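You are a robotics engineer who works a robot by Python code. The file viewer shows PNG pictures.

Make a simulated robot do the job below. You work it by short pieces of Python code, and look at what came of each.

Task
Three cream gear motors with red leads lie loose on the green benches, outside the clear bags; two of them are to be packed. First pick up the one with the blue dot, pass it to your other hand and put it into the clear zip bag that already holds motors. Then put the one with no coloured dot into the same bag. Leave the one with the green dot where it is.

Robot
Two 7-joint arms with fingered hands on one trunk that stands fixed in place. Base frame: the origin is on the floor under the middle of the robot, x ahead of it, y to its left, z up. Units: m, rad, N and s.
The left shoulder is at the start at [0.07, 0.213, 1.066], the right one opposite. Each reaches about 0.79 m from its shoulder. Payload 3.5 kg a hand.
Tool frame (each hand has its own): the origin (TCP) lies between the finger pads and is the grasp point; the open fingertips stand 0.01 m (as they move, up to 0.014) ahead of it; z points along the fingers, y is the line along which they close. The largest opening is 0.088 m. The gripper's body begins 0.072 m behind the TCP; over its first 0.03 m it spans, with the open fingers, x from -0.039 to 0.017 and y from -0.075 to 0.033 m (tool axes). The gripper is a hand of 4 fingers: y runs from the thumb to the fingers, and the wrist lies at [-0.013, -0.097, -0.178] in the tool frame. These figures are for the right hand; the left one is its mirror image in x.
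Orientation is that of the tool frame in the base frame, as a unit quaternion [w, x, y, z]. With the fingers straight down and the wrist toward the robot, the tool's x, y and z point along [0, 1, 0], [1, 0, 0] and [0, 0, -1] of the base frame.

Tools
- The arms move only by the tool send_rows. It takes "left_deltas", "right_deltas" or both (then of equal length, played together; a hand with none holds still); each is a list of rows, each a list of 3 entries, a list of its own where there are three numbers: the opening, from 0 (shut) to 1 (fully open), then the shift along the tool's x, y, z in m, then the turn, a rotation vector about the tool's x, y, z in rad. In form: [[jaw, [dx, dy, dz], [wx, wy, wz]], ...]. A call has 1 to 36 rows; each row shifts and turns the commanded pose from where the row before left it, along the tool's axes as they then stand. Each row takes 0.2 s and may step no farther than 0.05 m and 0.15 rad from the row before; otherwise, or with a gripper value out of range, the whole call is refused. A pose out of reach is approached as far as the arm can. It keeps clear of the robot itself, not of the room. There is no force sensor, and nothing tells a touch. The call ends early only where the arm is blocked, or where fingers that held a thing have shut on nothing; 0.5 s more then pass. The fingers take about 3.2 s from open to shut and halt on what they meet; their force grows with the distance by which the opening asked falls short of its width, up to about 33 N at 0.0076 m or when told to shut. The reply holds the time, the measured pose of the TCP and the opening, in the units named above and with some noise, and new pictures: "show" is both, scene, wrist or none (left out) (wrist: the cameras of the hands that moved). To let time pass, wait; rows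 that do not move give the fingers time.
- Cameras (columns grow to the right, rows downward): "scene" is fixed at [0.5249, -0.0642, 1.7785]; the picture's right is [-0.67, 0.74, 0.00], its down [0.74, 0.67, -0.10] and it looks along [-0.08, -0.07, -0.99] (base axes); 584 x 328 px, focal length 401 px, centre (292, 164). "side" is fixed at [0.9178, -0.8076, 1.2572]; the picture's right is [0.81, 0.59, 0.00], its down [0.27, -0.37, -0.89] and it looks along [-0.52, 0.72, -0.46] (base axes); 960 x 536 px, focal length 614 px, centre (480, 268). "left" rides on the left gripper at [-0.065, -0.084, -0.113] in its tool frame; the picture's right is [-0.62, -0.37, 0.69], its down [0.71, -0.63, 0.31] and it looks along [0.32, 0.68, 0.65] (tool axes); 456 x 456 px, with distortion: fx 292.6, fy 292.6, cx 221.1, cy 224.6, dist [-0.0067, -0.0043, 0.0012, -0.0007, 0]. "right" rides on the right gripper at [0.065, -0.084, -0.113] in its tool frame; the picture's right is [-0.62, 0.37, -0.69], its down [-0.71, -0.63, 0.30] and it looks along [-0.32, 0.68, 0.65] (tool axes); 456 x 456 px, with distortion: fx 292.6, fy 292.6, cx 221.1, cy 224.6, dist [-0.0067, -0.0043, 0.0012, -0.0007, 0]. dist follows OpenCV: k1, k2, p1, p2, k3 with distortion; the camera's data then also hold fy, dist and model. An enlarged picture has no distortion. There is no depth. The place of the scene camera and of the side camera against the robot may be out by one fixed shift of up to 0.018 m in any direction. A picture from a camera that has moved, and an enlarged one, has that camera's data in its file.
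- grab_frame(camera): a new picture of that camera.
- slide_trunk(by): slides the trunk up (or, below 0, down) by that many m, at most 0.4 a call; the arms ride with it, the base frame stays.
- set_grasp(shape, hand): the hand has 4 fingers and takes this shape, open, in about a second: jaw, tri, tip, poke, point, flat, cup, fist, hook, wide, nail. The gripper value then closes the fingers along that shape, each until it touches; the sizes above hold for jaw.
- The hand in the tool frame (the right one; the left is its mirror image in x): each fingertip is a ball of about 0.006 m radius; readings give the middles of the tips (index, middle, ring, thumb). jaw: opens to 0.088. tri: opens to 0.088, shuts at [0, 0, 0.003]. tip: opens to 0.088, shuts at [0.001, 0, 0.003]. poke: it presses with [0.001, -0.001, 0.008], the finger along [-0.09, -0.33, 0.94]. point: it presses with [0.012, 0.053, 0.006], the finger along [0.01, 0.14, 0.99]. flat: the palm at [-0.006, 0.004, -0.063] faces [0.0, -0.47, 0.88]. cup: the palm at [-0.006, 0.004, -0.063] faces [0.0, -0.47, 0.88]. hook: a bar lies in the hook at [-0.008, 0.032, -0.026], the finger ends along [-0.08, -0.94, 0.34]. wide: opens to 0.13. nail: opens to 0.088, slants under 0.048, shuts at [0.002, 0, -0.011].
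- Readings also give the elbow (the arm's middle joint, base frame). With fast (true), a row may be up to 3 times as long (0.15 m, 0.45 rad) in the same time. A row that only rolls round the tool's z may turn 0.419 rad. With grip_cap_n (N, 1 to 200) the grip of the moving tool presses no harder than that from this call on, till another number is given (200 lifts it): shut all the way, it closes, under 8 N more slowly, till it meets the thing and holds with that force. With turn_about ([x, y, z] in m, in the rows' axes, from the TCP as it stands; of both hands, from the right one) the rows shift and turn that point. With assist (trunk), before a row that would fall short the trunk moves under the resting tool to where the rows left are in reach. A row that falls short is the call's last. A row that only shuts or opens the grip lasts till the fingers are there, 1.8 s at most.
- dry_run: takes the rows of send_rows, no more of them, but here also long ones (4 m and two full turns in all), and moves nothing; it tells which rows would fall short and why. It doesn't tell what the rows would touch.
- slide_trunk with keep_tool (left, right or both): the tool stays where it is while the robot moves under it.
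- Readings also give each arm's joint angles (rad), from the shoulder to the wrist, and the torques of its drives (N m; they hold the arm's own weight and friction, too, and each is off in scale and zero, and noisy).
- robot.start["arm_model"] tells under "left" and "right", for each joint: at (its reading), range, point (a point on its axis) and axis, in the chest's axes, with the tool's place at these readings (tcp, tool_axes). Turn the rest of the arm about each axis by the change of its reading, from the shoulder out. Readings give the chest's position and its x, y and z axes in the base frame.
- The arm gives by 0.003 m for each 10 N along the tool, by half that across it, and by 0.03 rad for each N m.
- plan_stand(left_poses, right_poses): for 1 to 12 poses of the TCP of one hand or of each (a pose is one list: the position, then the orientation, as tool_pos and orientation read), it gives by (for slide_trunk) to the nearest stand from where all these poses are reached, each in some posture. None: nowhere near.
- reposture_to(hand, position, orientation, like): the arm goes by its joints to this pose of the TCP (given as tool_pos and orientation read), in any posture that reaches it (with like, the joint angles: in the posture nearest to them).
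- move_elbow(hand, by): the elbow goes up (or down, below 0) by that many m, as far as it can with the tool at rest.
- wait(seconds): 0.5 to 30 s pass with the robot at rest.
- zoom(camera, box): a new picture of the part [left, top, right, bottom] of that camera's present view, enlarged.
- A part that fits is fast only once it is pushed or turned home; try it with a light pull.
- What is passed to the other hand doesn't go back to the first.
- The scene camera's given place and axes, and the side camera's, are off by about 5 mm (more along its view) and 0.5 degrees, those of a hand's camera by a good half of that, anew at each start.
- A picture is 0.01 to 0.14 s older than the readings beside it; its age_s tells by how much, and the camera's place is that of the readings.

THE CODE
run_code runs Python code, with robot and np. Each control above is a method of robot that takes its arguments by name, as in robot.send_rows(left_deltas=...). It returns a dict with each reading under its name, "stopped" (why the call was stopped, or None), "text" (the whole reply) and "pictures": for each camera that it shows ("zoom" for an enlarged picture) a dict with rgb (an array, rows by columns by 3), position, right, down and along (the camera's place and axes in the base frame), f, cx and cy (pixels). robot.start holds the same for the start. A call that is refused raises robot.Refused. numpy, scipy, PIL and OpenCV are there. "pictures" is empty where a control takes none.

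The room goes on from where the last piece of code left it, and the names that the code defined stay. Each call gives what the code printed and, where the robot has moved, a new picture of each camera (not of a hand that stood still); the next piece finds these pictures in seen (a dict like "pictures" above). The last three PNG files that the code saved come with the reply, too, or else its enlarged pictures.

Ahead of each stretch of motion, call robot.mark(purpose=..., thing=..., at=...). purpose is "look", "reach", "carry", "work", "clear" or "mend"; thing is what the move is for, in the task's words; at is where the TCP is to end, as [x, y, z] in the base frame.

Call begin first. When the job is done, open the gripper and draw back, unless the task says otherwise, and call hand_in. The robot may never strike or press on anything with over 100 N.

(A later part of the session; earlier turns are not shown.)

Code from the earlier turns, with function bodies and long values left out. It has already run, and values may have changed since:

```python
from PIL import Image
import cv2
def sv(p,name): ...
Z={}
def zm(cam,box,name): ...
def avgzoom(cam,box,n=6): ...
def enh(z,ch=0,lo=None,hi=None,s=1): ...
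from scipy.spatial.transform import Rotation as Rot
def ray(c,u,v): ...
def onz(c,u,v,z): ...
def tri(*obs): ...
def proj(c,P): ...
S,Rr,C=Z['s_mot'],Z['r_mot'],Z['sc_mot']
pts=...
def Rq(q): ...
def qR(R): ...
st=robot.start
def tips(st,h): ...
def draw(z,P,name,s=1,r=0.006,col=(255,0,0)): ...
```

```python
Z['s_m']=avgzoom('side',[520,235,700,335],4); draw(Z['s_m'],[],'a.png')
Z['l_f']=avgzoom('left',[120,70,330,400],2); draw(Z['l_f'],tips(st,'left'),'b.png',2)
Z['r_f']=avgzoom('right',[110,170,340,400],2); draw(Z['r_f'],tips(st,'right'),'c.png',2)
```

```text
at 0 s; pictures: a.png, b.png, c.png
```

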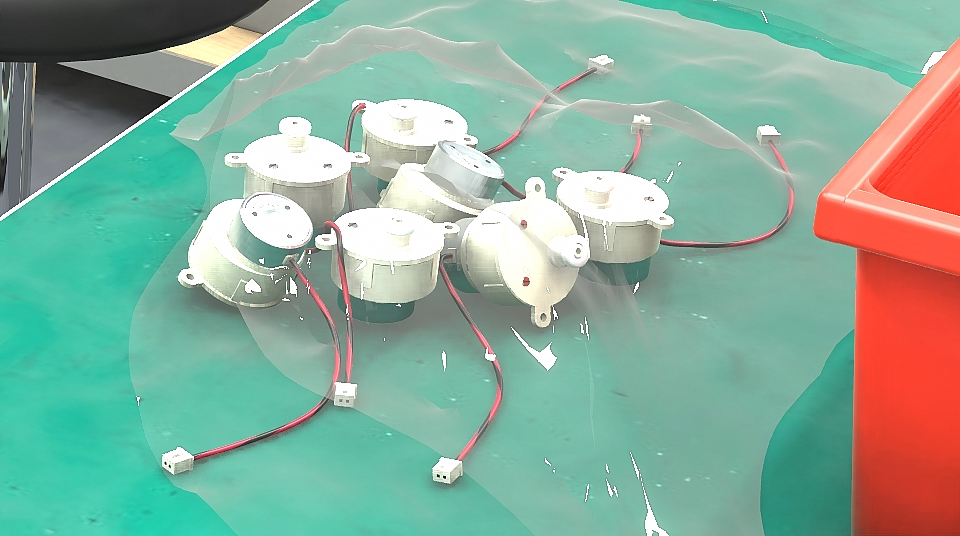

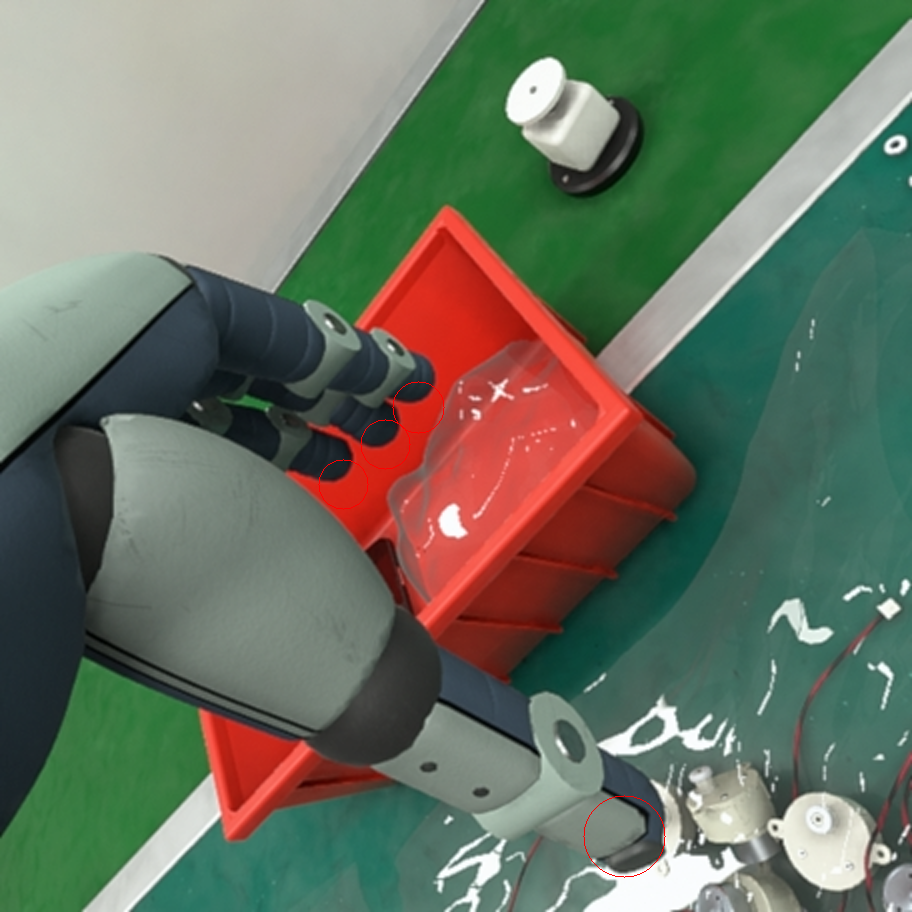

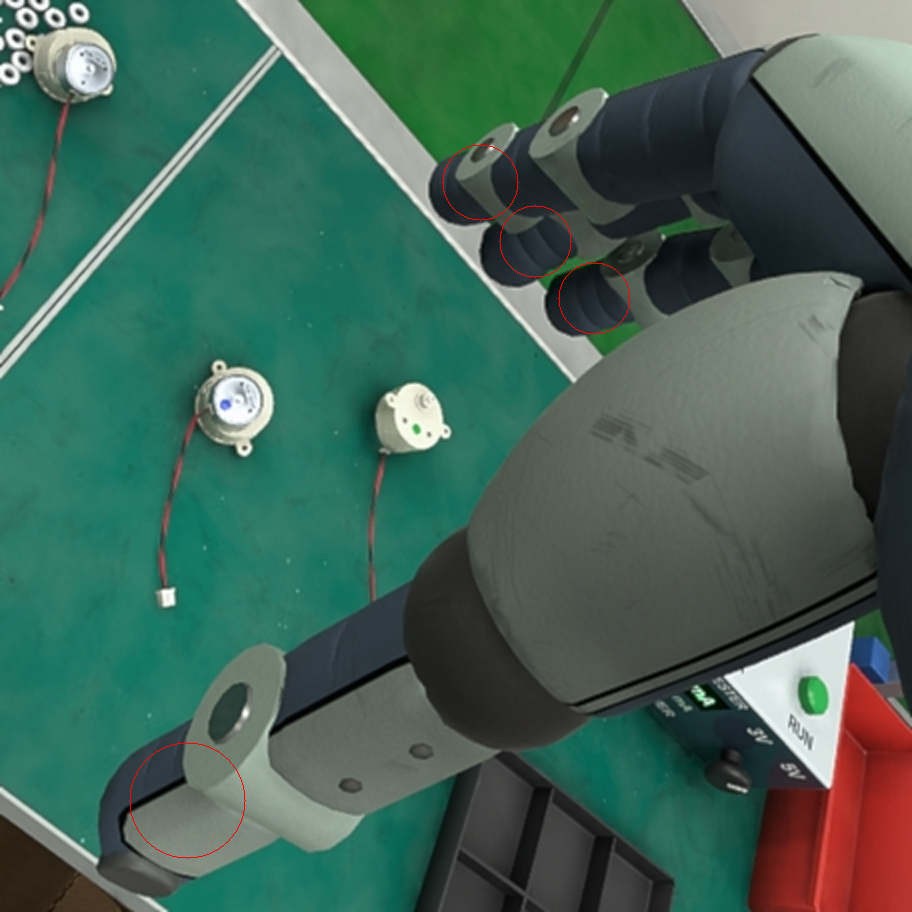

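```python
from scipy.optimize import least_squares
camof=lambda k:{'s':'side','c':'scene','sc':'scene','l':'left','r':'right'}[k.split('_')[0]]
OBS=[] # (ptname, zoomkey, u, v, sigma_px)
def ob(n,k,u,v,s=1,sg=1.0): OBS.append((n,k,(u+0.5)/s-0.5,(v+0.5)/s-0.5,sg))
for k,(a,b,c) in pts.items():
    ob(k,'s_mot',*a);ob(k,'r_mot',*b,2,.7);ob(k,'sc_mot',*c,2,.7)
W={'wA':((386,529),(552,157),(492,595),(877,290)),'wB':((451,614),(469,172),(556,557),(793,234)),'wC':((705,171),(776,391),(326,458),(775,484)),'wD':((827,188),(743,442),(360,406),(680,452)),
'wE':((709,769),(408,260),(602,469),(656,200)),'w1':(None,(234,820),(722,57),(71,138)),'wF':(None,(119,507),(781,238),(295,72)),'wG':(None,(200,333),(735,368),(474,97)),'w2':(None,(390,716),(630,138),(202,211))}
for k,(l,r,c,s) in W.items():
    if l: ob(k,'l_w',*l,2,.7)
    ob(k,'r_w',*r,2,.7);ob(k,'c_w',*c,2,.7);ob(k,'s_w',*s)
ob('m1','l_m',232,793,2);ob('m1','c_lh',816,289,2);ob('m1','s_m',402,110,1,2)
ob('m2','l_m',426,846,2);ob('m2','c_lh',790,178,2);ob('m2','s_m',295,124,1,2)
ob('m3','l_m',195,620,2,2);ob('m3','c_lh',738,333,2,2);ob('m3','s_m',471,157,1,3)
ob('m4','l_m',388,441,2);ob('m4','s_m',400,226,1,2)
ob('k1','l_m',520,54,2);ob('k1','s_m',447,470,1,2)
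ob('k2','l_m',589,272,2);ob('k2','s_m',345,393,1,2)
ob('m5','c_lh',657,426,2);ob('m5','s_m',598,183,1,2)
ob('k3','c_lh',938,563,2);ob('k3','s_m',641,124,1,2)
ob('k4','c_lh',1075,569,2);ob('k4','s_m',601,64,1,2)
KN={}
for h in('left','right'):
    for i,n in enumerate(['i','m','r','t']): KN[h[0]+n]=tips(st,h)[i]
ob('lt','s_lh',387,443,1,3);ob('li','s_lh',601,486,1,3)
ob('rt','s_rh',391,413,1,4);ob('rr','s_rh',568,472,1,4);ob('rm','s_rh',607,476,1,4);ob('ri','s_rh',642,460,1,4)
ob('rt','c_rh',823,141,2,3);ob('ri','c_rh',505,507,2,3);ob('rm','c_rh',447,466,2,3)
for n,u,v,s in [('li',410,378,3),('lm',374,421,3),('lr',329,456,3),('lt',622,830,6)]: ob(n,'l_f',u,v,2,s)
for n,u,v,s in [('ri',466,188,4),('rm',516,251,4),('rr',581,301,4),('rt',157,826,8)]: ob(n,'r_f',u,v,2,s)
CAMS=['side','scene','left','right']
def corr(c,x):
    M=np.array([c['right'],c['down'],c['along']]).T
    d=dict(c); d['position']=np.array(c['position'])+M@x[:3]; M2=M@Rot.from_rotvec(x[3:]).as_matrix()
    d['right'],d['down'],d['along']=M2.T; return d
def bundle():
    names=sorted({o[0] for o in OBS}); P0=[]
    for n in names:
        P0.append(KN[n] if n in KN else tri(*[(Z[o[1]],o[2],o[3]) for o in OBS if o[0]==n])[0])
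    Ms={c:np.array([st['pictures'][c][a] for a in('right','down','along')]).T for c in CAMS}
    def res(x):
        X={c:x[6*i:6*i+6] for i,c in enumerate(CAMS)}; sh=x[24:27]; zw=x[27]; P=dict(zip(names,x[28:].reshape(-1,3)))
        cc={k:corr(Z[k],X[camof(k)]) for k in {o[1] for o in OBS}}
        r=[(proj(cc[k],P[n])-[u,v])/sg for n,k,u,v,sg in OBS]
        for c in CAMS:
            if c in('side','scene'): r+= [(X[c][:3]-Ms[c].T@sh)/[.004,.004,.007],X[c][3:]/.007]
            else: r+=[X[c][:3]/.0025,X[c][3:]/.004]
        r.append(sh/.01)
        for n in names:
            if n in KN: r.append((P[n]-KN[n])/.001)
            if n[0]=='w': r.append([(P[n][2]-zw)/.0003])
        return np.concatenate(r)
    s=least_squares(res,np.r_[np.zeros(27),.743,np.ravel(P0)],x_scale=.001,loss='soft_l1')
    x=s.x; cov=np.linalg.inv(s.jac.T@s.jac)
    print('cost',s.cost,'shift',x[24:27].round(4),'zw',x[27],np.sqrt(cov[27,27]))
    for o,r in zip(OBS,s.fun[:2*len(OBS)].reshape(-1,2)):
        if np.abs(r).max()>2: print(o,r.round(1))
    return {c:x[6*i:6*i+6] for i,c in enumerate(CAMS)},dict(zip(names,x[28:].reshape(-1,3)))
X,P=bundle()
for c in X: print(c,X[c].round(4))
for n in P: print(n,P[n].round(4))
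```

```text
cost 146.58096507738563 shift [-0.0045  0.0042  0.0089] zw 0.7536687568017165 0.0017226208293663295
('pear1', 'r_mot', 152.75, 73.75, 0.7) [-0.5 -2.1]
('wE', 'l_w', 354.25, 384.25, 0.7) [-48.7 -79.6]
side [-0.0006 -0.01    0.0023  0.001   0.0054 -0.0013]
scene [ 0.0071 -0.0024 -0.0174 -0.0061  0.0038  0.0058]
left [ 0.0022  0.0039  0.0022 -0.0082  0.0014 -0.0008]
right [ 0.002  -0.001  -0.0028  0.004   0.0046  0.0037]
bcon [ 0.4957 -0.4808  0.7538]
bdot [ 0.57   -0.4432  0.7804]
bear1 [ 0.5722 -0.4717  0.76  ]
bear2 [ 0.5969 -0.4383  0.7574]
btop [ 0.5751 -0.4462  0.7832]
k1 [ 0.5948 -0.0293  0.7543]
k2 [ 0.5502 -0.0073  0.7542]
k3 [0.5486 0.2234 0.7535]
k4 [0.5166 0.2624 0.7535]
li [ 0.6107 -0.0241  1.0379]
lm [ 0.612  -0.0105  1.0372]
lr [0.6117 0.0034 1.0402]
lt [ 0.511 -0.019  1.039]
m1 [0.504  0.1191 0.7873]
m2 [0.4807 0.0858 0.7882]
m3 [0.5344 0.1086 0.7828]
m4 [0.5404 0.0435 0.7869]
m5 [0.5782 0.1081 0.7867]
pcon [ 0.5407 -0.3397  0.7537]
pear1 [ 0.666  -0.3075  0.7581]
ptop [ 0.6468 -0.2945  0.7831]
ri [ 0.4284 -0.3306  1.1045]
rm [ 0.4298 -0.3455  1.1034]
rr [ 0.4293 -0.3593  1.1064]
rt [ 0.3287 -0.3357  1.105 ]
w1 [ 0.5646 -0.2671  0.7537]
w2 [ 0.6104 -0.272   0.7537]
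wA [ 0.769  -0.1944  0.7535]
wB [ 0.7431 -0.1864  0.7536]
wC [ 0.7736 -0.2752  0.7537]
wD [ 0.751  -0.2789  0.7537]
wE [ 0.7074 -0.1954  0.7536]
wF [ 0.6001 -0.2041  0.7537]
wG [ 0.6473 -0.1841  0.7537]
at 0 s; pictures: none, as the robot has not moved
```

```python
OBS[:]=[o for o in OBS if not(o[0]=='wE' and o[1]=='l_w')]
X,P=bundle()
def cc(z,cam): return corr(z,X[cam])
Z['s_b2']=avgzoom('side',[525,225,665,335],12)
a=Z['s_b2']['rgbf'][...,0]
Image.fromarray(enh(Z['s_b2'],0,60,200)).save('a.png')
Z['l_b2']=avgzoom('left',[320,300,456,456],12); Image.fromarray(enh(Z['l_b2'],0,25,85,2)).save('b.png')
Z['c_b2']=avgzoom('scene',[195,190,405,328],12); Image.fromarray(enh(Z['c_b2'],0,20,110,2)).save('c.png')
```

```text
cost 18.541723856313745 shift [-0.0049  0.0038  0.0088] zw 0.7542243549877444 0.0016677256417092167
('pear1', 'r_mot', 152.75, 73.75, 0.7) [-0.5 -2.1]
at 0 s; pictures: a.png, b.png, c.png
```

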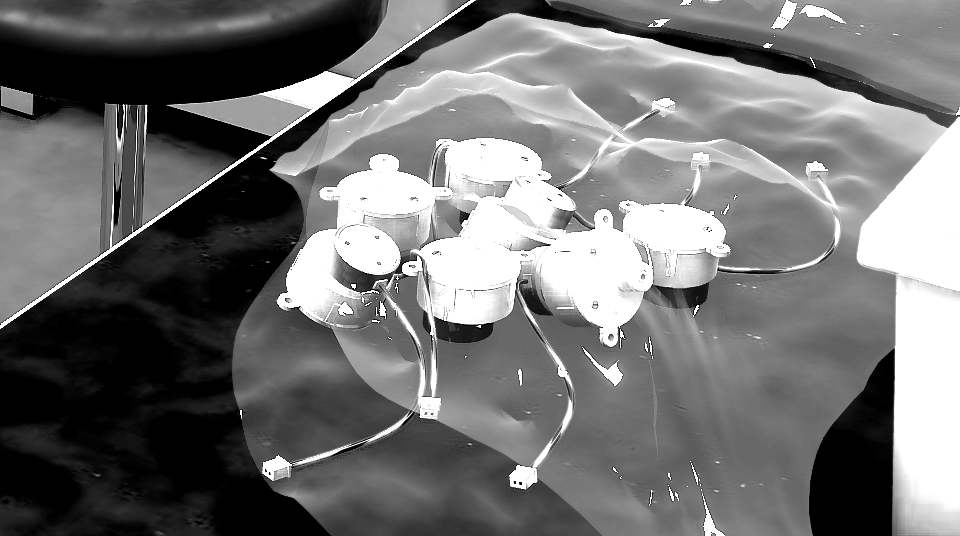

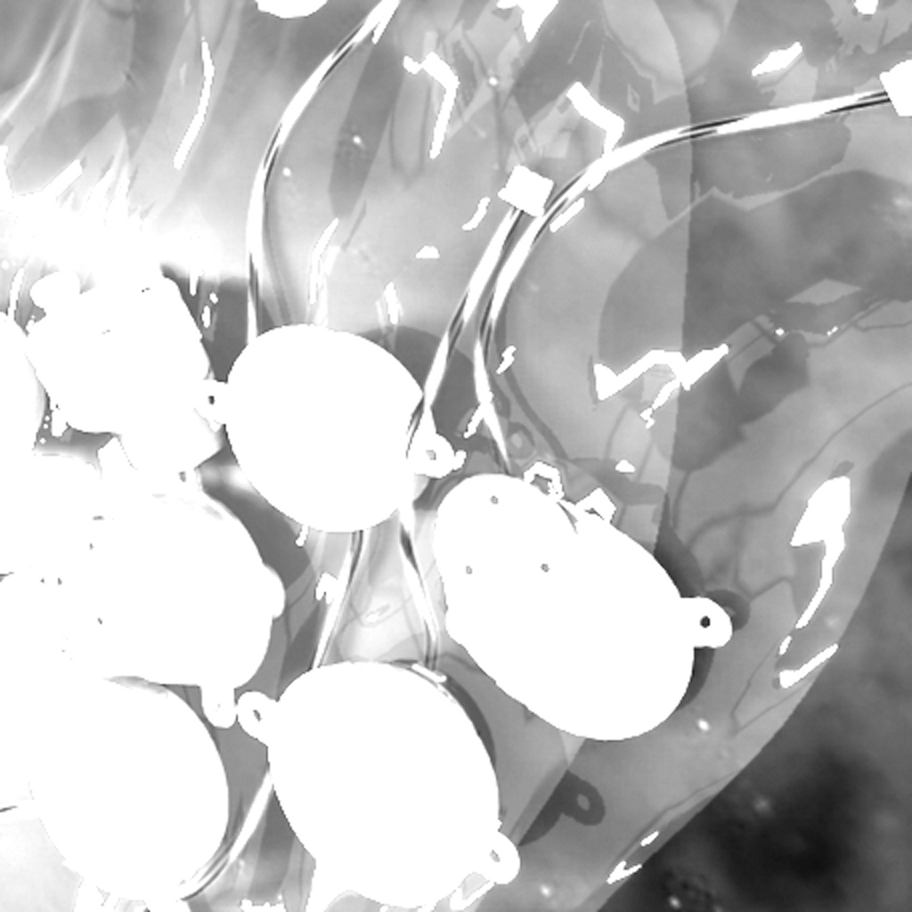

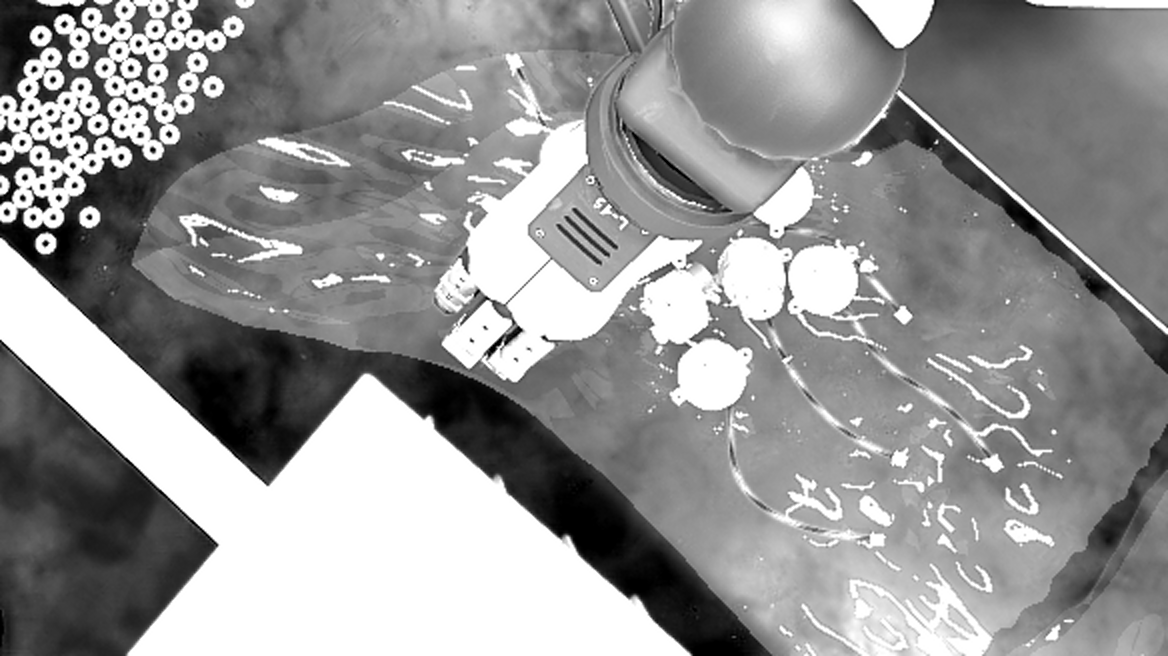

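```python
def dens(L,n=10):
    L=np.array(L,float); t=np.linspace(0,len(L)-1,(len(L)-1)*n+1)
    return np.c_[np.interp(t,range(len(L)),L[:,0]),np.interp(t,range(len(L)),L[:,1])]
def rays(z,cam,L,s=1,n=10):
    c=cc(z,cam); return [ray(c,*((p+.5)/s-.5)) for p in dens(L,n)]
def tri2(r1,r2):
    A=np.zeros((3,3));b=np.zeros(3)
    for o,d in (r1,r2):
        M=np.eye(3)-np.outer(d,d);A+=M;b+=M@o
    p=np.linalg.solve(A,b); return p,np.linalg.norm(np.cross(p-r1[0],r1[1]))
sU=rays(Z['side1'],'side',[(647,507),(620,487),(595,462),(572,425),(550,385),(520,342),(495,315),(468,287)])+rays(Z['s_b2'],'side',[(530,470),(480,440),(440,421),(400,403),(370,383),(347,355),(335,330)])
lU=rays(Z['left1'],'left',[(665,65),(677,120),(677,190),(677,250),(683,290),(695,330),(715,372),(740,410),(765,445),(790,480)],2,1)+rays(Z['l_b2'],'left',[(685,90),(692,170),(690,250),(683,330),(672,440),(655,550),(585,740),(520,830)],2,1)
rU=rays(Z['right1'],'right',[(627,557),(550,548),(480,525),(400,490),(300,452),(200,425),(100,410),(0,405)],2)
cU=rays(Z['c_b2'],'scene',[(133,262),(190,262),(250,255),(310,232),(360,205),(420,175),(470,142),(500,123)],2)
LIP=[]
for r in lU:
    out=[]
    for U in (sU,rU):
        L=[tri2(r,s) for s in U]; i=int(np.argmin([l[1] for l in L])); out.append((L[i][0].round(3),round(L[i][1],4),i))
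    print(out); LIP.append(out[0][0])
print('lower')
LOW=[]
for p in [(647,507),(560,497),(510,475),(460,430),(425,380),(398,350),(360,332),(320,297),(303,275),(295,235),(300,200),(325,165),(335,148),(332,128),(318,110)]:
    LOW.append(onz(cc(Z['side1'],'side'),*p,.752));print(LOW[-1].round(3))
print('outline scene')
OUT=[]
for p in [(600,55),(520,50),(450,70),(380,105),(300,135),(230,147),(170,185),(133,262),(170,295),(250,325),(340,345),(420,357),(500,392),(600,475),(700,580),(770,650),(1000,630),(1165,430),(1080,280),(940,160),(905,142),(870,155)]:
    OUT.append(onz(cc(Z['c_b2'],'scene'),p[0]/2,p[1]/2,.752));print(OUT[-1].round(3))
```

```text
[(array([ 0.743, -0.153,  0.758]), np.float64(0.0), 2), (array([ 0.741, -0.152,  0.76 ]), np.float64(0.0003), 1)]
[(array([ 0.716, -0.135,  0.755]), np.float64(0.0), 18), (array([ 0.713, -0.135,  0.761]), np.float64(0.0003), 14)]
[(array([ 0.685, -0.109,  0.762]), np.float64(0.0001), 35), (array([ 0.681, -0.109,  0.77 ]), np.float64(0.0005), 31)]
[(array([ 0.66 , -0.088,  0.768]), np.float64(0.0001), 46), (array([ 0.657, -0.088,  0.774]), np.float64(0.0002), 43)]
[(array([ 0.641, -0.077,  0.773]), np.float64(0.0002), 55), (array([ 0.64 , -0.077,  0.776]), np.float64(0.0003), 51)]
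[(array([ 0.623, -0.068,  0.776]), np.float64(0.0002), 64), (array([ 0.622, -0.068,  0.777]), np.float64(0.0005), 60)]
[(array([ 0.603, -0.061,  0.781]), np.float64(0.0001), 75), (array([ 0.604, -0.061,  0.78 ]), np.float64(0.0003), 68)]
[(array([ 0.585, -0.057,  0.782]), np.float64(0.0001), 85), (array([ 0.587, -0.062,  0.791]), np.float64(0.0059), 70)]
[(array([ 0.57 , -0.054,  0.781]), np.float64(0.0001), 95), (array([ 0.572, -0.065,  0.807]), np.float64(0.012), 70)]
[(array([ 0.555, -0.052,  0.783]), np.float64(0.0001), 106), (array([ 0.558, -0.068,  0.824]), np.float64(0.0173), 70)]
[(array([ 0.543, -0.046,  0.783]), np.float64(0.0), 115), (array([ 0.547, -0.069,  0.836]), np.float64(0.0226), 70)]
[(array([ 0.533, -0.037,  0.783]), np.float64(0.0), 122), (array([ 0.539, -0.068,  0.847]), np.float64(0.0281), 70)]
[(array([ 0.524, -0.028,  0.784]), np.float64(0.0001), 131), (array([ 0.531, -0.068,  0.858]), np.float64(0.0334), 70)]
[(array([ 0.517, -0.016,  0.776]), np.float64(0.001), 131), (array([ 0.523, -0.067,  0.871]), np.float64(0.0383), 70)]
[(array([0.507, 0.001, 0.765]), np.float64(0.0023), 131), (array([ 0.512, -0.068,  0.889]), np.float64(0.0445), 70)]
[(array([0.496, 0.02 , 0.753]), np.float64(0.0032), 131), (array([ 0.503, -0.07 ,  0.909]), np.float64(0.0501), 70)]
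[(array([0.478, 0.059, 0.729]), np.float64(0.002), 131), (array([ 0.488, -0.075,  0.944]), np.float64(0.0591), 70)]
[(array([0.47 , 0.088, 0.706]), np.float64(0.0), 124), (array([ 0.482, -0.078,  0.963]), np.float64(0.0634), 70)]
lower
[ 0.744 -0.146  0.752]
[ 0.709 -0.163  0.752]
[ 0.683 -0.162  0.752]
[ 0.649 -0.143  0.752]
[ 0.615 -0.115  0.752]
[ 0.592 -0.099  0.752]
[ 0.567 -0.096  0.752]
[ 0.533 -0.078  0.752]
[ 0.514 -0.064  0.752]
[ 0.487 -0.028  0.752]
[0.468 0.01  0.752]
[0.458 0.059 0.752]
[0.452 0.083 0.752]
[0.436 0.107 0.752]
[0.415 0.125 0.752]
outline scene
[ 0.495 -0.039  0.752]
[ 0.522 -0.073  0.752]
[ 0.555 -0.094  0.752]
[ 0.594 -0.11   0.752]
[ 0.635 -0.132  0.752]
[ 0.665 -0.156  0.752]
[ 0.702 -0.166  0.752]
[ 0.745 -0.153  0.752]
[ 0.745 -0.126  0.752]
[ 0.728 -0.083  0.752]
[ 0.704 -0.04   0.752]
[ 0.68  -0.004  0.752]
[0.665 0.041 0.752]
[0.662 0.11  0.752]
[0.667 0.185 0.752]
[0.669 0.237 0.752]
[0.581 0.321 0.752]
[0.443 0.32  0.752]
[0.413 0.235 0.752]
[0.414 0.137 0.752]
[0.42  0.116 0.752]
[0.438 0.107 0.752]
at 0 s; pictures: none, as the robot has not moved
```

```python
def zat(cam,p,half,n=3,base=None):
    b=base or robot.grab_frame(camera=cam)['pictures'][cam]
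    u,v=proj(cc(b,cam),p); H,Wd=b['rgb'].shape[:2]
    hw=half*Wd/H
    u=min(max(u,hw),Wd-hw);v=min(max(v,half),H-half)
    return avgzoom(cam,[int(u-hw),int(v-half),int(u+hw),int(v+half)],n)
pb=np.array([.581,-.451,.768])
Z['s_B']=zat('side',pb,40);Z['c_B']=zat('scene',pb,26);Z['r_B']=zat('right',pb,30)
def up(z,s): return cv2.resize(z['rgb'],None,fx=s,fy=s,interpolation=cv2.INTER_CUBIC)
Image.fromarray(up(Z['s_B'],1)).save('a.png');Image.fromarray(up(Z['c_B'],2)).save('b.png');Image.fromarray(up(Z['r_B'],2)).save('c.png')
```

```text
at 0 s; pictures: a.png, b.png, c.png
```

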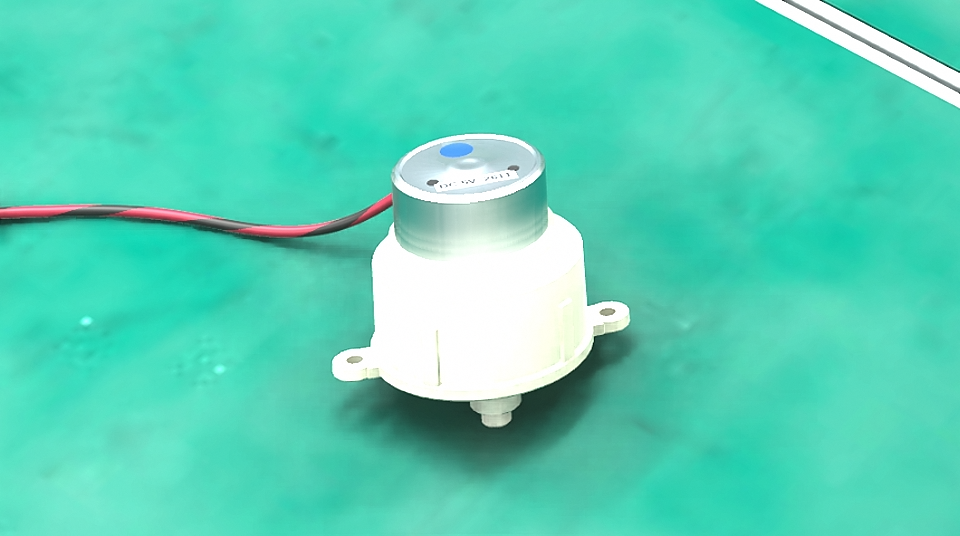

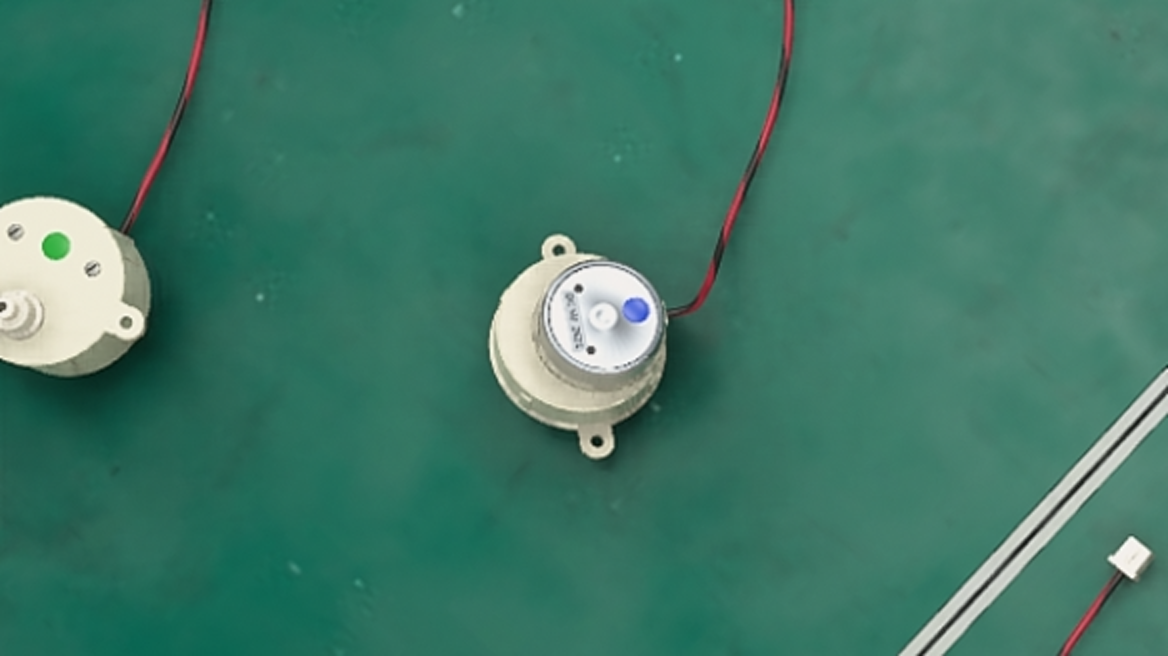

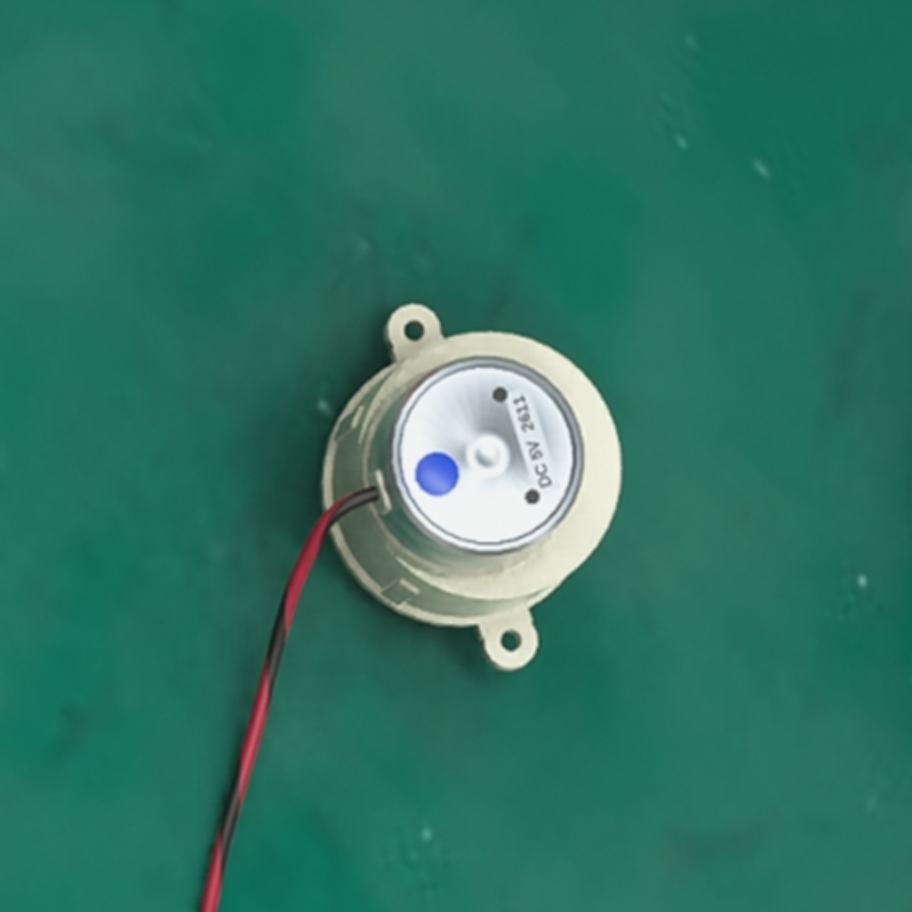

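```python
def T3(keys,uvs,ss):
    return tri(*[(cc(Z[k],camof(k)),(u[0]+.5)/s-.5,(u[1]+.5)/s-.5) for k,u,s in zip(keys,uvs,ss) if u is not None])
K=['s_B','c_B','r_B'];ss=[1,2,2]
F={n:T3(K,u,ss) for n,u in dict(e1=[(354,359),(558,250),(511,640)],e2=[(607,312),(596,441),(414,329)],h1=[(432,182),(578,288),(532,497)],h2=[(513,168),(590,350),(500,394)],dot=[(456,150),(636,309),(437,473)],top=[(469,165),(603,316),(486,456)]).items()}
for n in F: print(n,F[n][0].round(4),F[n][1])
e1,e2,top=F['e1'][0],F['e2'][0],F['top'][0]
print(np.linalg.norm(e2-e1),top-(e1+e2)/2)
def circ(c,r,n=40): t=np.linspace(0,2*np.pi,n); return np.c_[c[0]+r*np.cos(t),c[1]+r*np.sin(t),np.full(n,c[2])]
CO=.004;HT=.027
def model(): return [circ([0,0,-.002],.018),circ([0,0,0],.0172),circ([0,0,.015],.0172),circ([0,CO,.016],.0122),circ([0,CO,HT],.0122),circ([.021,0,0],.0035),circ([-.021,0,0],.0035),circ([0,-.008,-.011],.0025),circ([0,-.008,-.007],.004)]
def mframe(e1,e2,top):
    o=(e1+e2)/2;x=(e2-e1)/np.linalg.norm(e2-e1);t=top-o;t-=x*(t@x);t/=np.linalg.norm(t)
    z=Rot.from_rotvec(x*np.arctan2(CO,HT)).apply(t); return o,np.array([x,np.cross(z,x),z]).T
def overlay(k,o,M,s,z=None,cam=None):
    z=z or Z[k]; c=cc(z,cam or camof(k)); im=up(z,s).copy()
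    for L in model():
        u=(proj(c,o+L@M.T)+.5)*s-.5; cv2.polylines(im,[(u*16).astype(np.int32)],False,(255,0,255),1,cv2.LINE_AA,4)
    return im
oB,MB=mframe(e1,e2,top); print(oB,MB.round(3))
for k,s,n in zip(K,ss,'abc'): Image.fromarray(overlay(k,oB,MB,s)).save(n+'.png')
```

```text
e1 [ 0.5725 -0.4715  0.761 ] [0.0003, 0.0004, 0.0003]
e2 [ 0.5968 -0.4387  0.7582] [0.0003, 0.0004, 0.0002]
h1 [ 0.5743 -0.4535  0.7848] [0.0003, 0.0004, 0.0003]
h2 [ 0.582  -0.4431  0.784 ] [0.0002, 0.0004, 0.0002]
dot [ 0.5699 -0.4431  0.7809] [0.0002, 0.0004, 0.0003]
top [ 0.5752 -0.4462  0.7831] [0.0, 0.0003, 0.0003]
0.040891973326974675 [-0.00942207  0.00882808  0.02349013]
[ 0.58462478 -0.45506438  0.75956271] [[ 0.594 -0.768 -0.239]
 [ 0.802  0.54   0.257]
 [-0.069 -0.344  0.937]]
at 0 s; pictures: a.png, b.png, c.png
```

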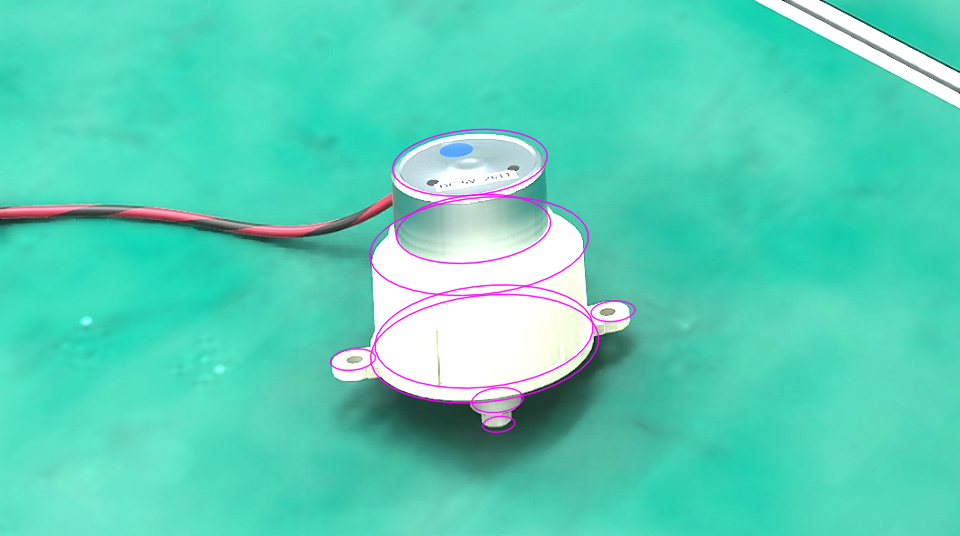

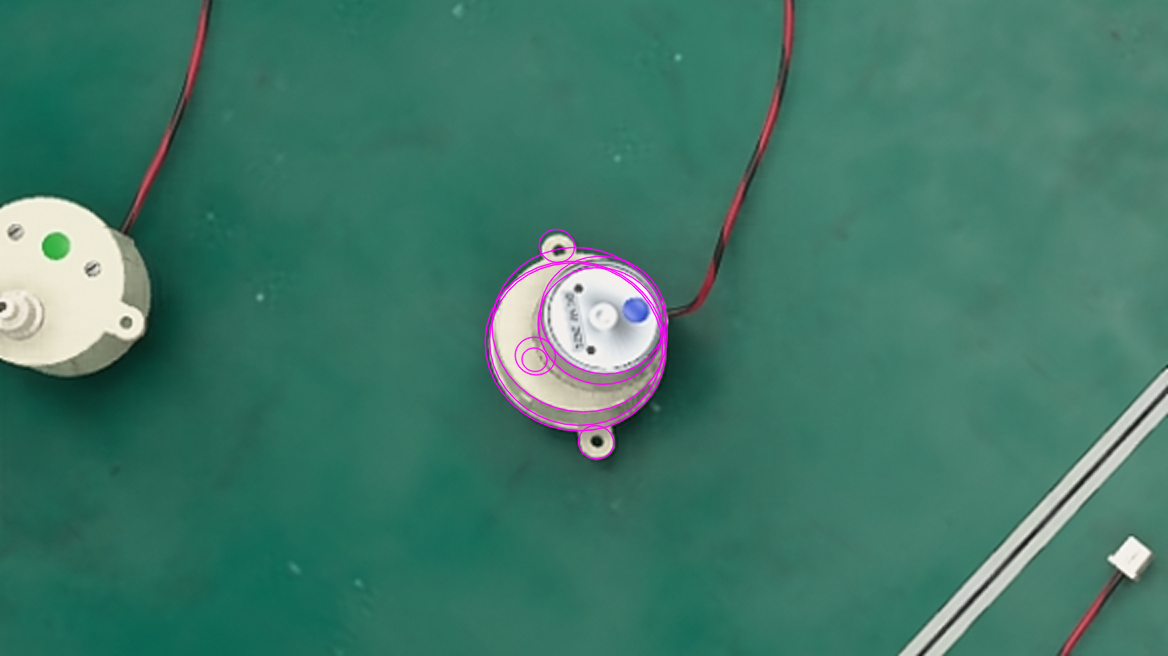

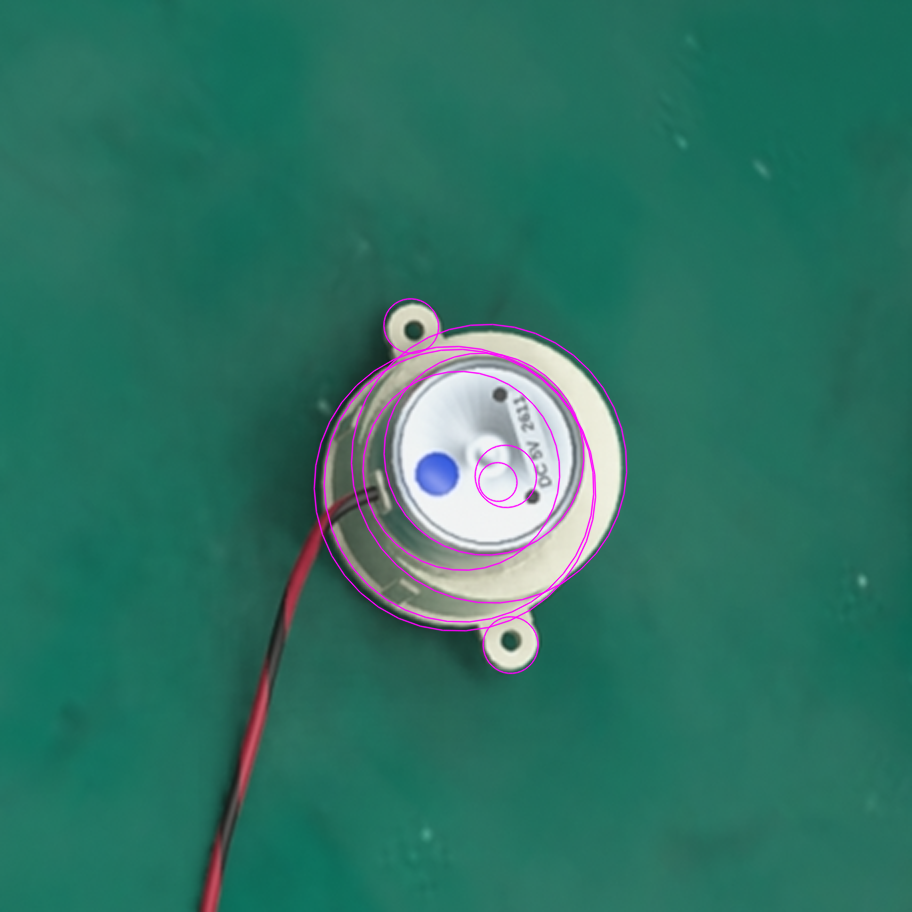

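```python
from scipy.interpolate import PchipInterpolator, CubicSpline
from scipy.spatial.transform import RotationSpline
AM=st['arm_model']
def unit(v): v=np.array(v,float); return v/np.linalg.norm(v)
def frame(z,y):
    z=unit(z); y=np.array(y,float); y=unit(y-z*(y@z)); return np.array([np.cross(y,z),y,z]).T
def fk(h,q,chest):
    m=AM[h]; R=np.eye(3); t=np.zeros(3); J=[]
    for i in range(7):
        p=np.array(m['point'][i]); J.append(R@p+t)
        Ri=Rot.from_rotvec(unit(m['axis'][i])*(q[i]-m['at'][i])).as_matrix()
        t=R@(p-Ri@p)+t; R=R@Ri
    return R@np.array(m['tcp'])+t+chest, R@np.array(m['tool_axes']).T, np.array(J)+chest
def ik(h,p,R,q0,chest):
    rg=np.array(AM[h]['range']); mid=rg.mean(1); hw=(rg[:,1]-rg[:,0])/2
    def r(q):
        a,B,_=fk(h,q,chest); return np.r_[(a-p)*100,Rot.from_matrix(B@R.T).as_rotvec()*20,.15*((q-mid)/hw)**3,.05*(q-q0)]
    s=least_squares(r,np.clip(q0,rg[:,0]+.02,rg[:,1]-.02),bounds=(rg[:,0]+.01,rg[:,1]-.01)); return s.x,np.linalg.norm(s.fun[:3])/100,np.linalg.norm(s.fun[3:6])/20
CUR={h:[np.array(st[h+'_tool_pos']),Rq(st[h+'_orientation']),1.0] for h in('left','right')}
LAST=dict(st)
def path(start,wps,n=None,v=.035,w=.11,ease=.25):
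    # smooth path through waypoints (pos,R,jaw); returns list of poses
    W=[start]+list(wps); Pp=np.array([a[0] for a in W]); Rs=Rot.from_matrix([a[1] for a in W]); Jw=[a[2] for a in W]
    d=[max(np.linalg.norm(Pp[i+1]-Pp[i])/(W[i+1][3] if len(W[i+1])>3 else v),(Rs[i+1]*Rs[i].inv()).magnitude()/w,.3) for i in range(len(W)-1)]
    T=np.r_[0,np.cumsum(d)]
    if n is None: n=int(np.ceil(T[-1]/(1-ease)))
    tt=np.linspace(0,1,1001); vel=np.clip(np.minimum(tt,1-tt)/ease,0,1); s=np.r_[0,np.cumsum(vel[1:]+vel[:-1])]; s/=s[-1]
    u=np.interp(np.arange(1,n+1)/n,tt,s)*T[-1]
    Q=Rs.as_quat()
    for i in range(1,len(Q)):
        if Q[i]@Q[i-1]<0: Q[i]*=-1
    if len(W)==2:
        from scipy.spatial.transform import Slerp
        RR=Slerp(T,Rs)(np.clip(u,0,T[-1])).as_matrix()
    else: RR=Rot.from_quat(PchipInterpolator(T,Q)(u)).as_matrix()
    return [[p,R,float(j)] for p,R,j in zip(PchipInterpolator(T,Pp)(u),RR,np.interp(u,T,Jw))]
def torows(start,L):
    rows=[];p,R=start[0],start[1]
    for a in L:
        rows.append([float(np.clip(a[2],0,1)),(R.T@(np.array(a[0])-p)).tolist(),Rot.from_matrix(R.T@a[1]).as_rotvec().tolist()]); p,R=np.array(a[0]),a[1]
    return rows
def report(r,hs=('left','right')):
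    print('t',r['clock'],'stopped',r['stopped'],'chest',r.get('chest position'))
    for h in hs:
        print(h,r[h+'_tool_pos'],'err',(np.array(r[h+'_tool_pos'])-CUR[h][0]).round(4),Rot.from_matrix(Rq(r[h+'_orientation'])@CUR[h][1].T).as_rotvec().round(3),'open',r[h+'_opening'],'q',r[h+'_joint angles'],'elbow',r[h+'_elbow'])
def send(left=None,right=None,dry=False,**kw):
    global LAST
    D={h:L for h,L in(('left',left),('right',right)) if L}
    n=max(len(L) for L in D.values())
    D={h:list(L)+[L[-1]]*(n-len(L)) for h,L in D.items()}
    A={h+'_deltas':torows(CUR[h],L) for h,L in D.items()}
    if dry:
        r=robot.dry_run(**A); print(n,'rows; max',{k:(round(max(np.linalg.norm(x[1]) for x in a),3),round(max(np.linalg.norm(x[2]) for x in a),3)) for k,a in A.items()},r['text']); return r
    r=robot.send_rows(**A,**kw); LAST=r
    for h,L in D.items():
        CUR[h]=[np.array(L[-1][0]),L[-1][1],L[-1][2]]
    report(r,D.keys())
    if r['stopped']:
        print(r['text'])
        for h in D: CUR[h][0]=np.array(r[h+'_tool_pos']);CUR[h][1]=Rq(r[h+'_orientation'])
    return r
def dirv(az,tilt): a,t=np.radians([az,tilt]); return np.array([np.cos(a)*np.cos(t),np.sin(a)*np.cos(t),-np.sin(t)])
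def pose(az,tilt,roll):
    # roll 0: fingers on top; +90: fingers on the right; 180: fingers below
    z=dirv(az,tilt); R=frame(z,[0,0,1]); return Rot.from_rotvec(z*np.radians(roll)).as_matrix()@R
ch=np.array(st['chest position'])
qR0=np.array(st['right_joint angles']);qL0=np.array(st['left_joint angles'])
print(fk('right',qR0,ch)[0],fk('left',qL0,ch)[0])
RgB=frame(-MB[:,2],dirv(10,0)); pgB=oB+MB[:,2]*.008+RgB@[.002,0,-.003]
print(pgB, MB.T@RgB)
for dz in (0,-.1):
    c=ch+[0,0,dz]; print('dz',dz)
    q=qR0
    for n,p,R in [('grasp',pgB,RgB),('hand',[.5,-.1,.97],pose(90,0,135)),('lip',[.575,-.04,.782],pose(75,40,180)),('grasp2',[.655,-.29,.77],frame([.3,.15,-1],dirv(-20,0))),('ins2',[.61,0,.78],pose(60,25,90))]:
        q,e,er=ik('right',np.array(p),R,q,c); print(' R',n,q.round(2),round(e,4),round(er,3),fk('right',q,c)[2][[3,5]].round(3).tolist())
    q=qL0
    for n,p,R in [('hand',[.5,-.1,.97],pose(-90,0,-45)),('pre',[.55,-.09,.8],pose(50,40,0)),('ins',[.62,.02,.775],pose(50,45,0)),('ins45',[.62,.02,.775],pose(50,40,45)),('ins90',[.62,.02,.775],pose(50,40,90)),('ins-45',[.62,.02,.775],pose(30,35,-45)),('lip',[.55,-.04,.782],pose(50,40,180))]:
        q,e,er=ik('left',np.array(p),R,q,c); print(' L',n,q.round(2),round(e,4),round(er,3),fk('left',q,c)[2][[3,5]].round(3).tolist())
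```

```text
[ 0.37679513 -0.33576519  1.10876681] [ 0.55937379 -0.01774624  1.04385426]
[ 0.58166826 -0.45036019  0.76926475] [[ 6.75452631e-01  7.37403379e-01 -5.22087103e-17]
 [ 7.37403379e-01 -6.75452631e-01 -1.46136516e-17]
 [-2.56737200e-17  5.09687168e-17 -1.00000000e+00]]
dz 0
 R grasp [ 1.95  0.27 -0.61  1.49 -0.65  0.43 -0.56] 0.0 0.0 [[0.338, -0.308, 1.149], [0.449, -0.438, 0.922]]
 R hand [ 2.43  0.61  0.06  2.01 -0.65 -0.18  0.93] 0.0 0.0 [[0.251, -0.379, 1.232], [0.423, -0.278, 1.03]]
 R lip [ 1.94  0.11  0.63  1.33  0.48 -0.55  1.68] 0.0 0.0 [[0.353, -0.228, 1.152], [0.544, -0.108, 0.971]]
 R grasp2 [1.99 0.26 0.06 1.48 0.05 0.38 0.17] 0.0 0.0 [[0.343, -0.287, 1.156], [0.513, -0.29, 0.915]]
 R ins2 [ 1.63  0.27  0.64  1.6  -0.33  0.87  0.22] 0.0 0.0 [[0.36, -0.275, 1.06], [0.443, -0.096, 0.844]]
 L hand [ 1.17  0.47  1.35  1.65 -0.82 -0.11 -1.05] 0.0 0.0 [[0.322, 0.322, 0.953], [0.44, 0.078, 0.893]]
 L pre [ 1.13 -0.39  1.36  0.85  0.04  2.   -1.13] 0.0213 0.155 [[0.304, 0.074, 0.948], [0.398, -0.19, 0.855]]
 L ins [ 1.11 -0.33  1.4   0.56 -0.02  1.78 -1.18] 0.0 0.0 [[0.31, 0.089, 0.942], [0.485, -0.121, 0.832]]
 L ins45 [ 1.24 -0.01  1.34  1.18  0.31  1.62 -1.5 ] 0.0 0.0 [[0.347, 0.183, 0.964], [0.448, -0.064, 0.844]]
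 L ins90 [ 1.38  0.11  1.44  1.32  0.85  1.11 -1.73] 0.0 0.0 [[0.36, 0.217, 1.006], [0.463, -0.016, 0.899]]
 L ins-45 [ 1.07 -0.39  1.39  0.44 -0.02  1.8  -0.52] 0.0027 0.014 [[0.297, 0.074, 0.936], [0.482, -0.123, 0.816]]
 L lip [ 0.88 -0.39  2.51  0.94 -0.14  1.85  1.43] 0.001 0.005 [[0.291, 0.085, 0.915], [0.511, -0.104, 0.97]]
dz -0.1
 R grasp [ 2.21  0.2  -0.72  1.6  -0.7   0.27 -0.55] 0.0 0.0 [[0.312, -0.29, 1.119], [0.449, -0.438, 0.922]]
 R hand [ 2.71  0.48 -0.04  1.98 -0.72 -0.3   1.21] 0.0 0.0 [[0.204, -0.35, 1.192], [0.422, -0.278, 1.03]]
 R lip [ 2.19  0.1   0.59  1.39  0.45 -0.74  1.77] 0.0 0.0 [[0.324, -0.227, 1.118], [0.544, -0.108, 0.971]]
 R grasp2 [2.26 0.28 0.07 1.59 0.13 0.24 0.14] 0.0 0.0 [[0.307, -0.293, 1.125], [0.513, -0.29, 0.915]]
 R ins2 [1.91 0.34 0.73 1.81 0.   0.84 0.44] 0.0 0.0 [[0.345, -0.294, 1.04], [0.443, -0.096, 0.844]]
 L hand [ 1.47  0.52  1.29  1.81 -0.77  0.1  -0.9 ] 0.0 0.0 [[0.338, 0.335, 0.93], [0.44, 0.078, 0.893]]
 L pre [ 1.3  -0.39  1.47  0.9   0.02  2.   -1.33] 0.0312 0.176 [[0.322, 0.074, 0.894], [0.422, -0.199, 0.844]]
 L ins [ 1.29 -0.18  1.51  0.96 -0.03  2.   -1.35] 0.0 0.0 [[0.344, 0.133, 0.885], [0.486, -0.121, 0.832]]
 L ins45 [ 1.31  0.09  1.57  1.41  0.28  1.74 -1.77] 0.0 0.0 [[0.357, 0.211, 0.89], [0.448, -0.064, 0.844]]
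 L ins90 [ 1.23  0.12  2.04  1.41  1.12  1.35 -2.01] 0.0 0.0 [[0.354, 0.222, 0.88], [0.463, -0.016, 0.899]]
 L ins-45 [ 1.26 -0.39  1.83  0.51  0.88  2.    0.07] 0.0047 0.002 [[0.322, 0.075, 0.893], [0.49, -0.128, 0.812]]
 L lip [ 1.03 -0.39  2.49  1.02 -0.29  2.    1.29] 0.0156 0.074 [[0.31, 0.084, 0.848], [0.51, -0.099, 0.959]]
at 0 s; pictures: none, as the robot has not moved
```

```python
pre=pgB-RgB[:,2]*.055
L=path(CUR['right'],[(pgB-RgB[:,2]*.14+[-.02,.01,0],RgB,.7),(pre,RgB,.66,.025)])
send(right=L,dry=True)
robot.mark(purpose='reach',thing='gear motor with the blue dot',at=pgB.tolist())
r=robot.set_grasp(shape='tri',hand='right'); print(r['right_fingertips'])
r=send(right=L); print(r['right_fingertips'])
def ctips(r,h,cam,z,s,name,im=None):
    c=cc(z,cam); im=up(z,s).copy() if im is None else im
    for p in tips(r,h):
        u=(proj(c,p)+.5)*s-.5; d=np.dot(p-c['position'],c['along'])
        if d>.01: cv2.circle(im,(int(round(u[0])),int(round(u[1]))),max(1,int(round(.006*c['f']*s/d))),(255,0,0),1)
    Image.fromarray(im).save(name)
Z['r_B2']=zat('right',pb,75); ctips(r,'right','right',Z['r_B2'],2,'a.png',overlay('r_B2',oB,MB,2))
Z['s_B2']=zat('side',pb+[0,0,.03],90); ctips(r,'right','side',Z['s_B2'],1,'b.png')
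```

```text
16 rows; max {'right_deltas': (np.float64(0.035), np.float64(0.071))} every row is in reach
right fingertips at the last pose, as now bent (base frame): [[0.615, -0.421, 0.828], [0.619, -0.434, 0.831], [0.62, -0.447, 0.838], [0.521, -0.448, 0.812]]
[[0.0071, 0.0488, 0.0026], [-0.0067, 0.0495, 0.0032], [-0.021, -0.0054, -0.0406], [0.0001, -0.0491, 0.0015]]
t 5.5 stopped None chest [0.0029, -0.0021, 1.0652]
right [0.5692, -0.436, 0.8234] err [0.0007 0.0002 0.0026] [-0.003 -0.002  0.003] open 0.0566 q [2.077, 0.119, -0.773, 1.665, -0.773, 0.449, -0.518] elbow [0.3316, -0.2687, 1.1888]
[[0.007, 0.0341, 0.0033], [-0.0078, 0.0346, 0.0034], [-0.0206, -0.0059, -0.0461], [-0.0008, -0.0357, 0.0021]]
at 5 s; pictures: scene, right, side, a.png, b.png
```

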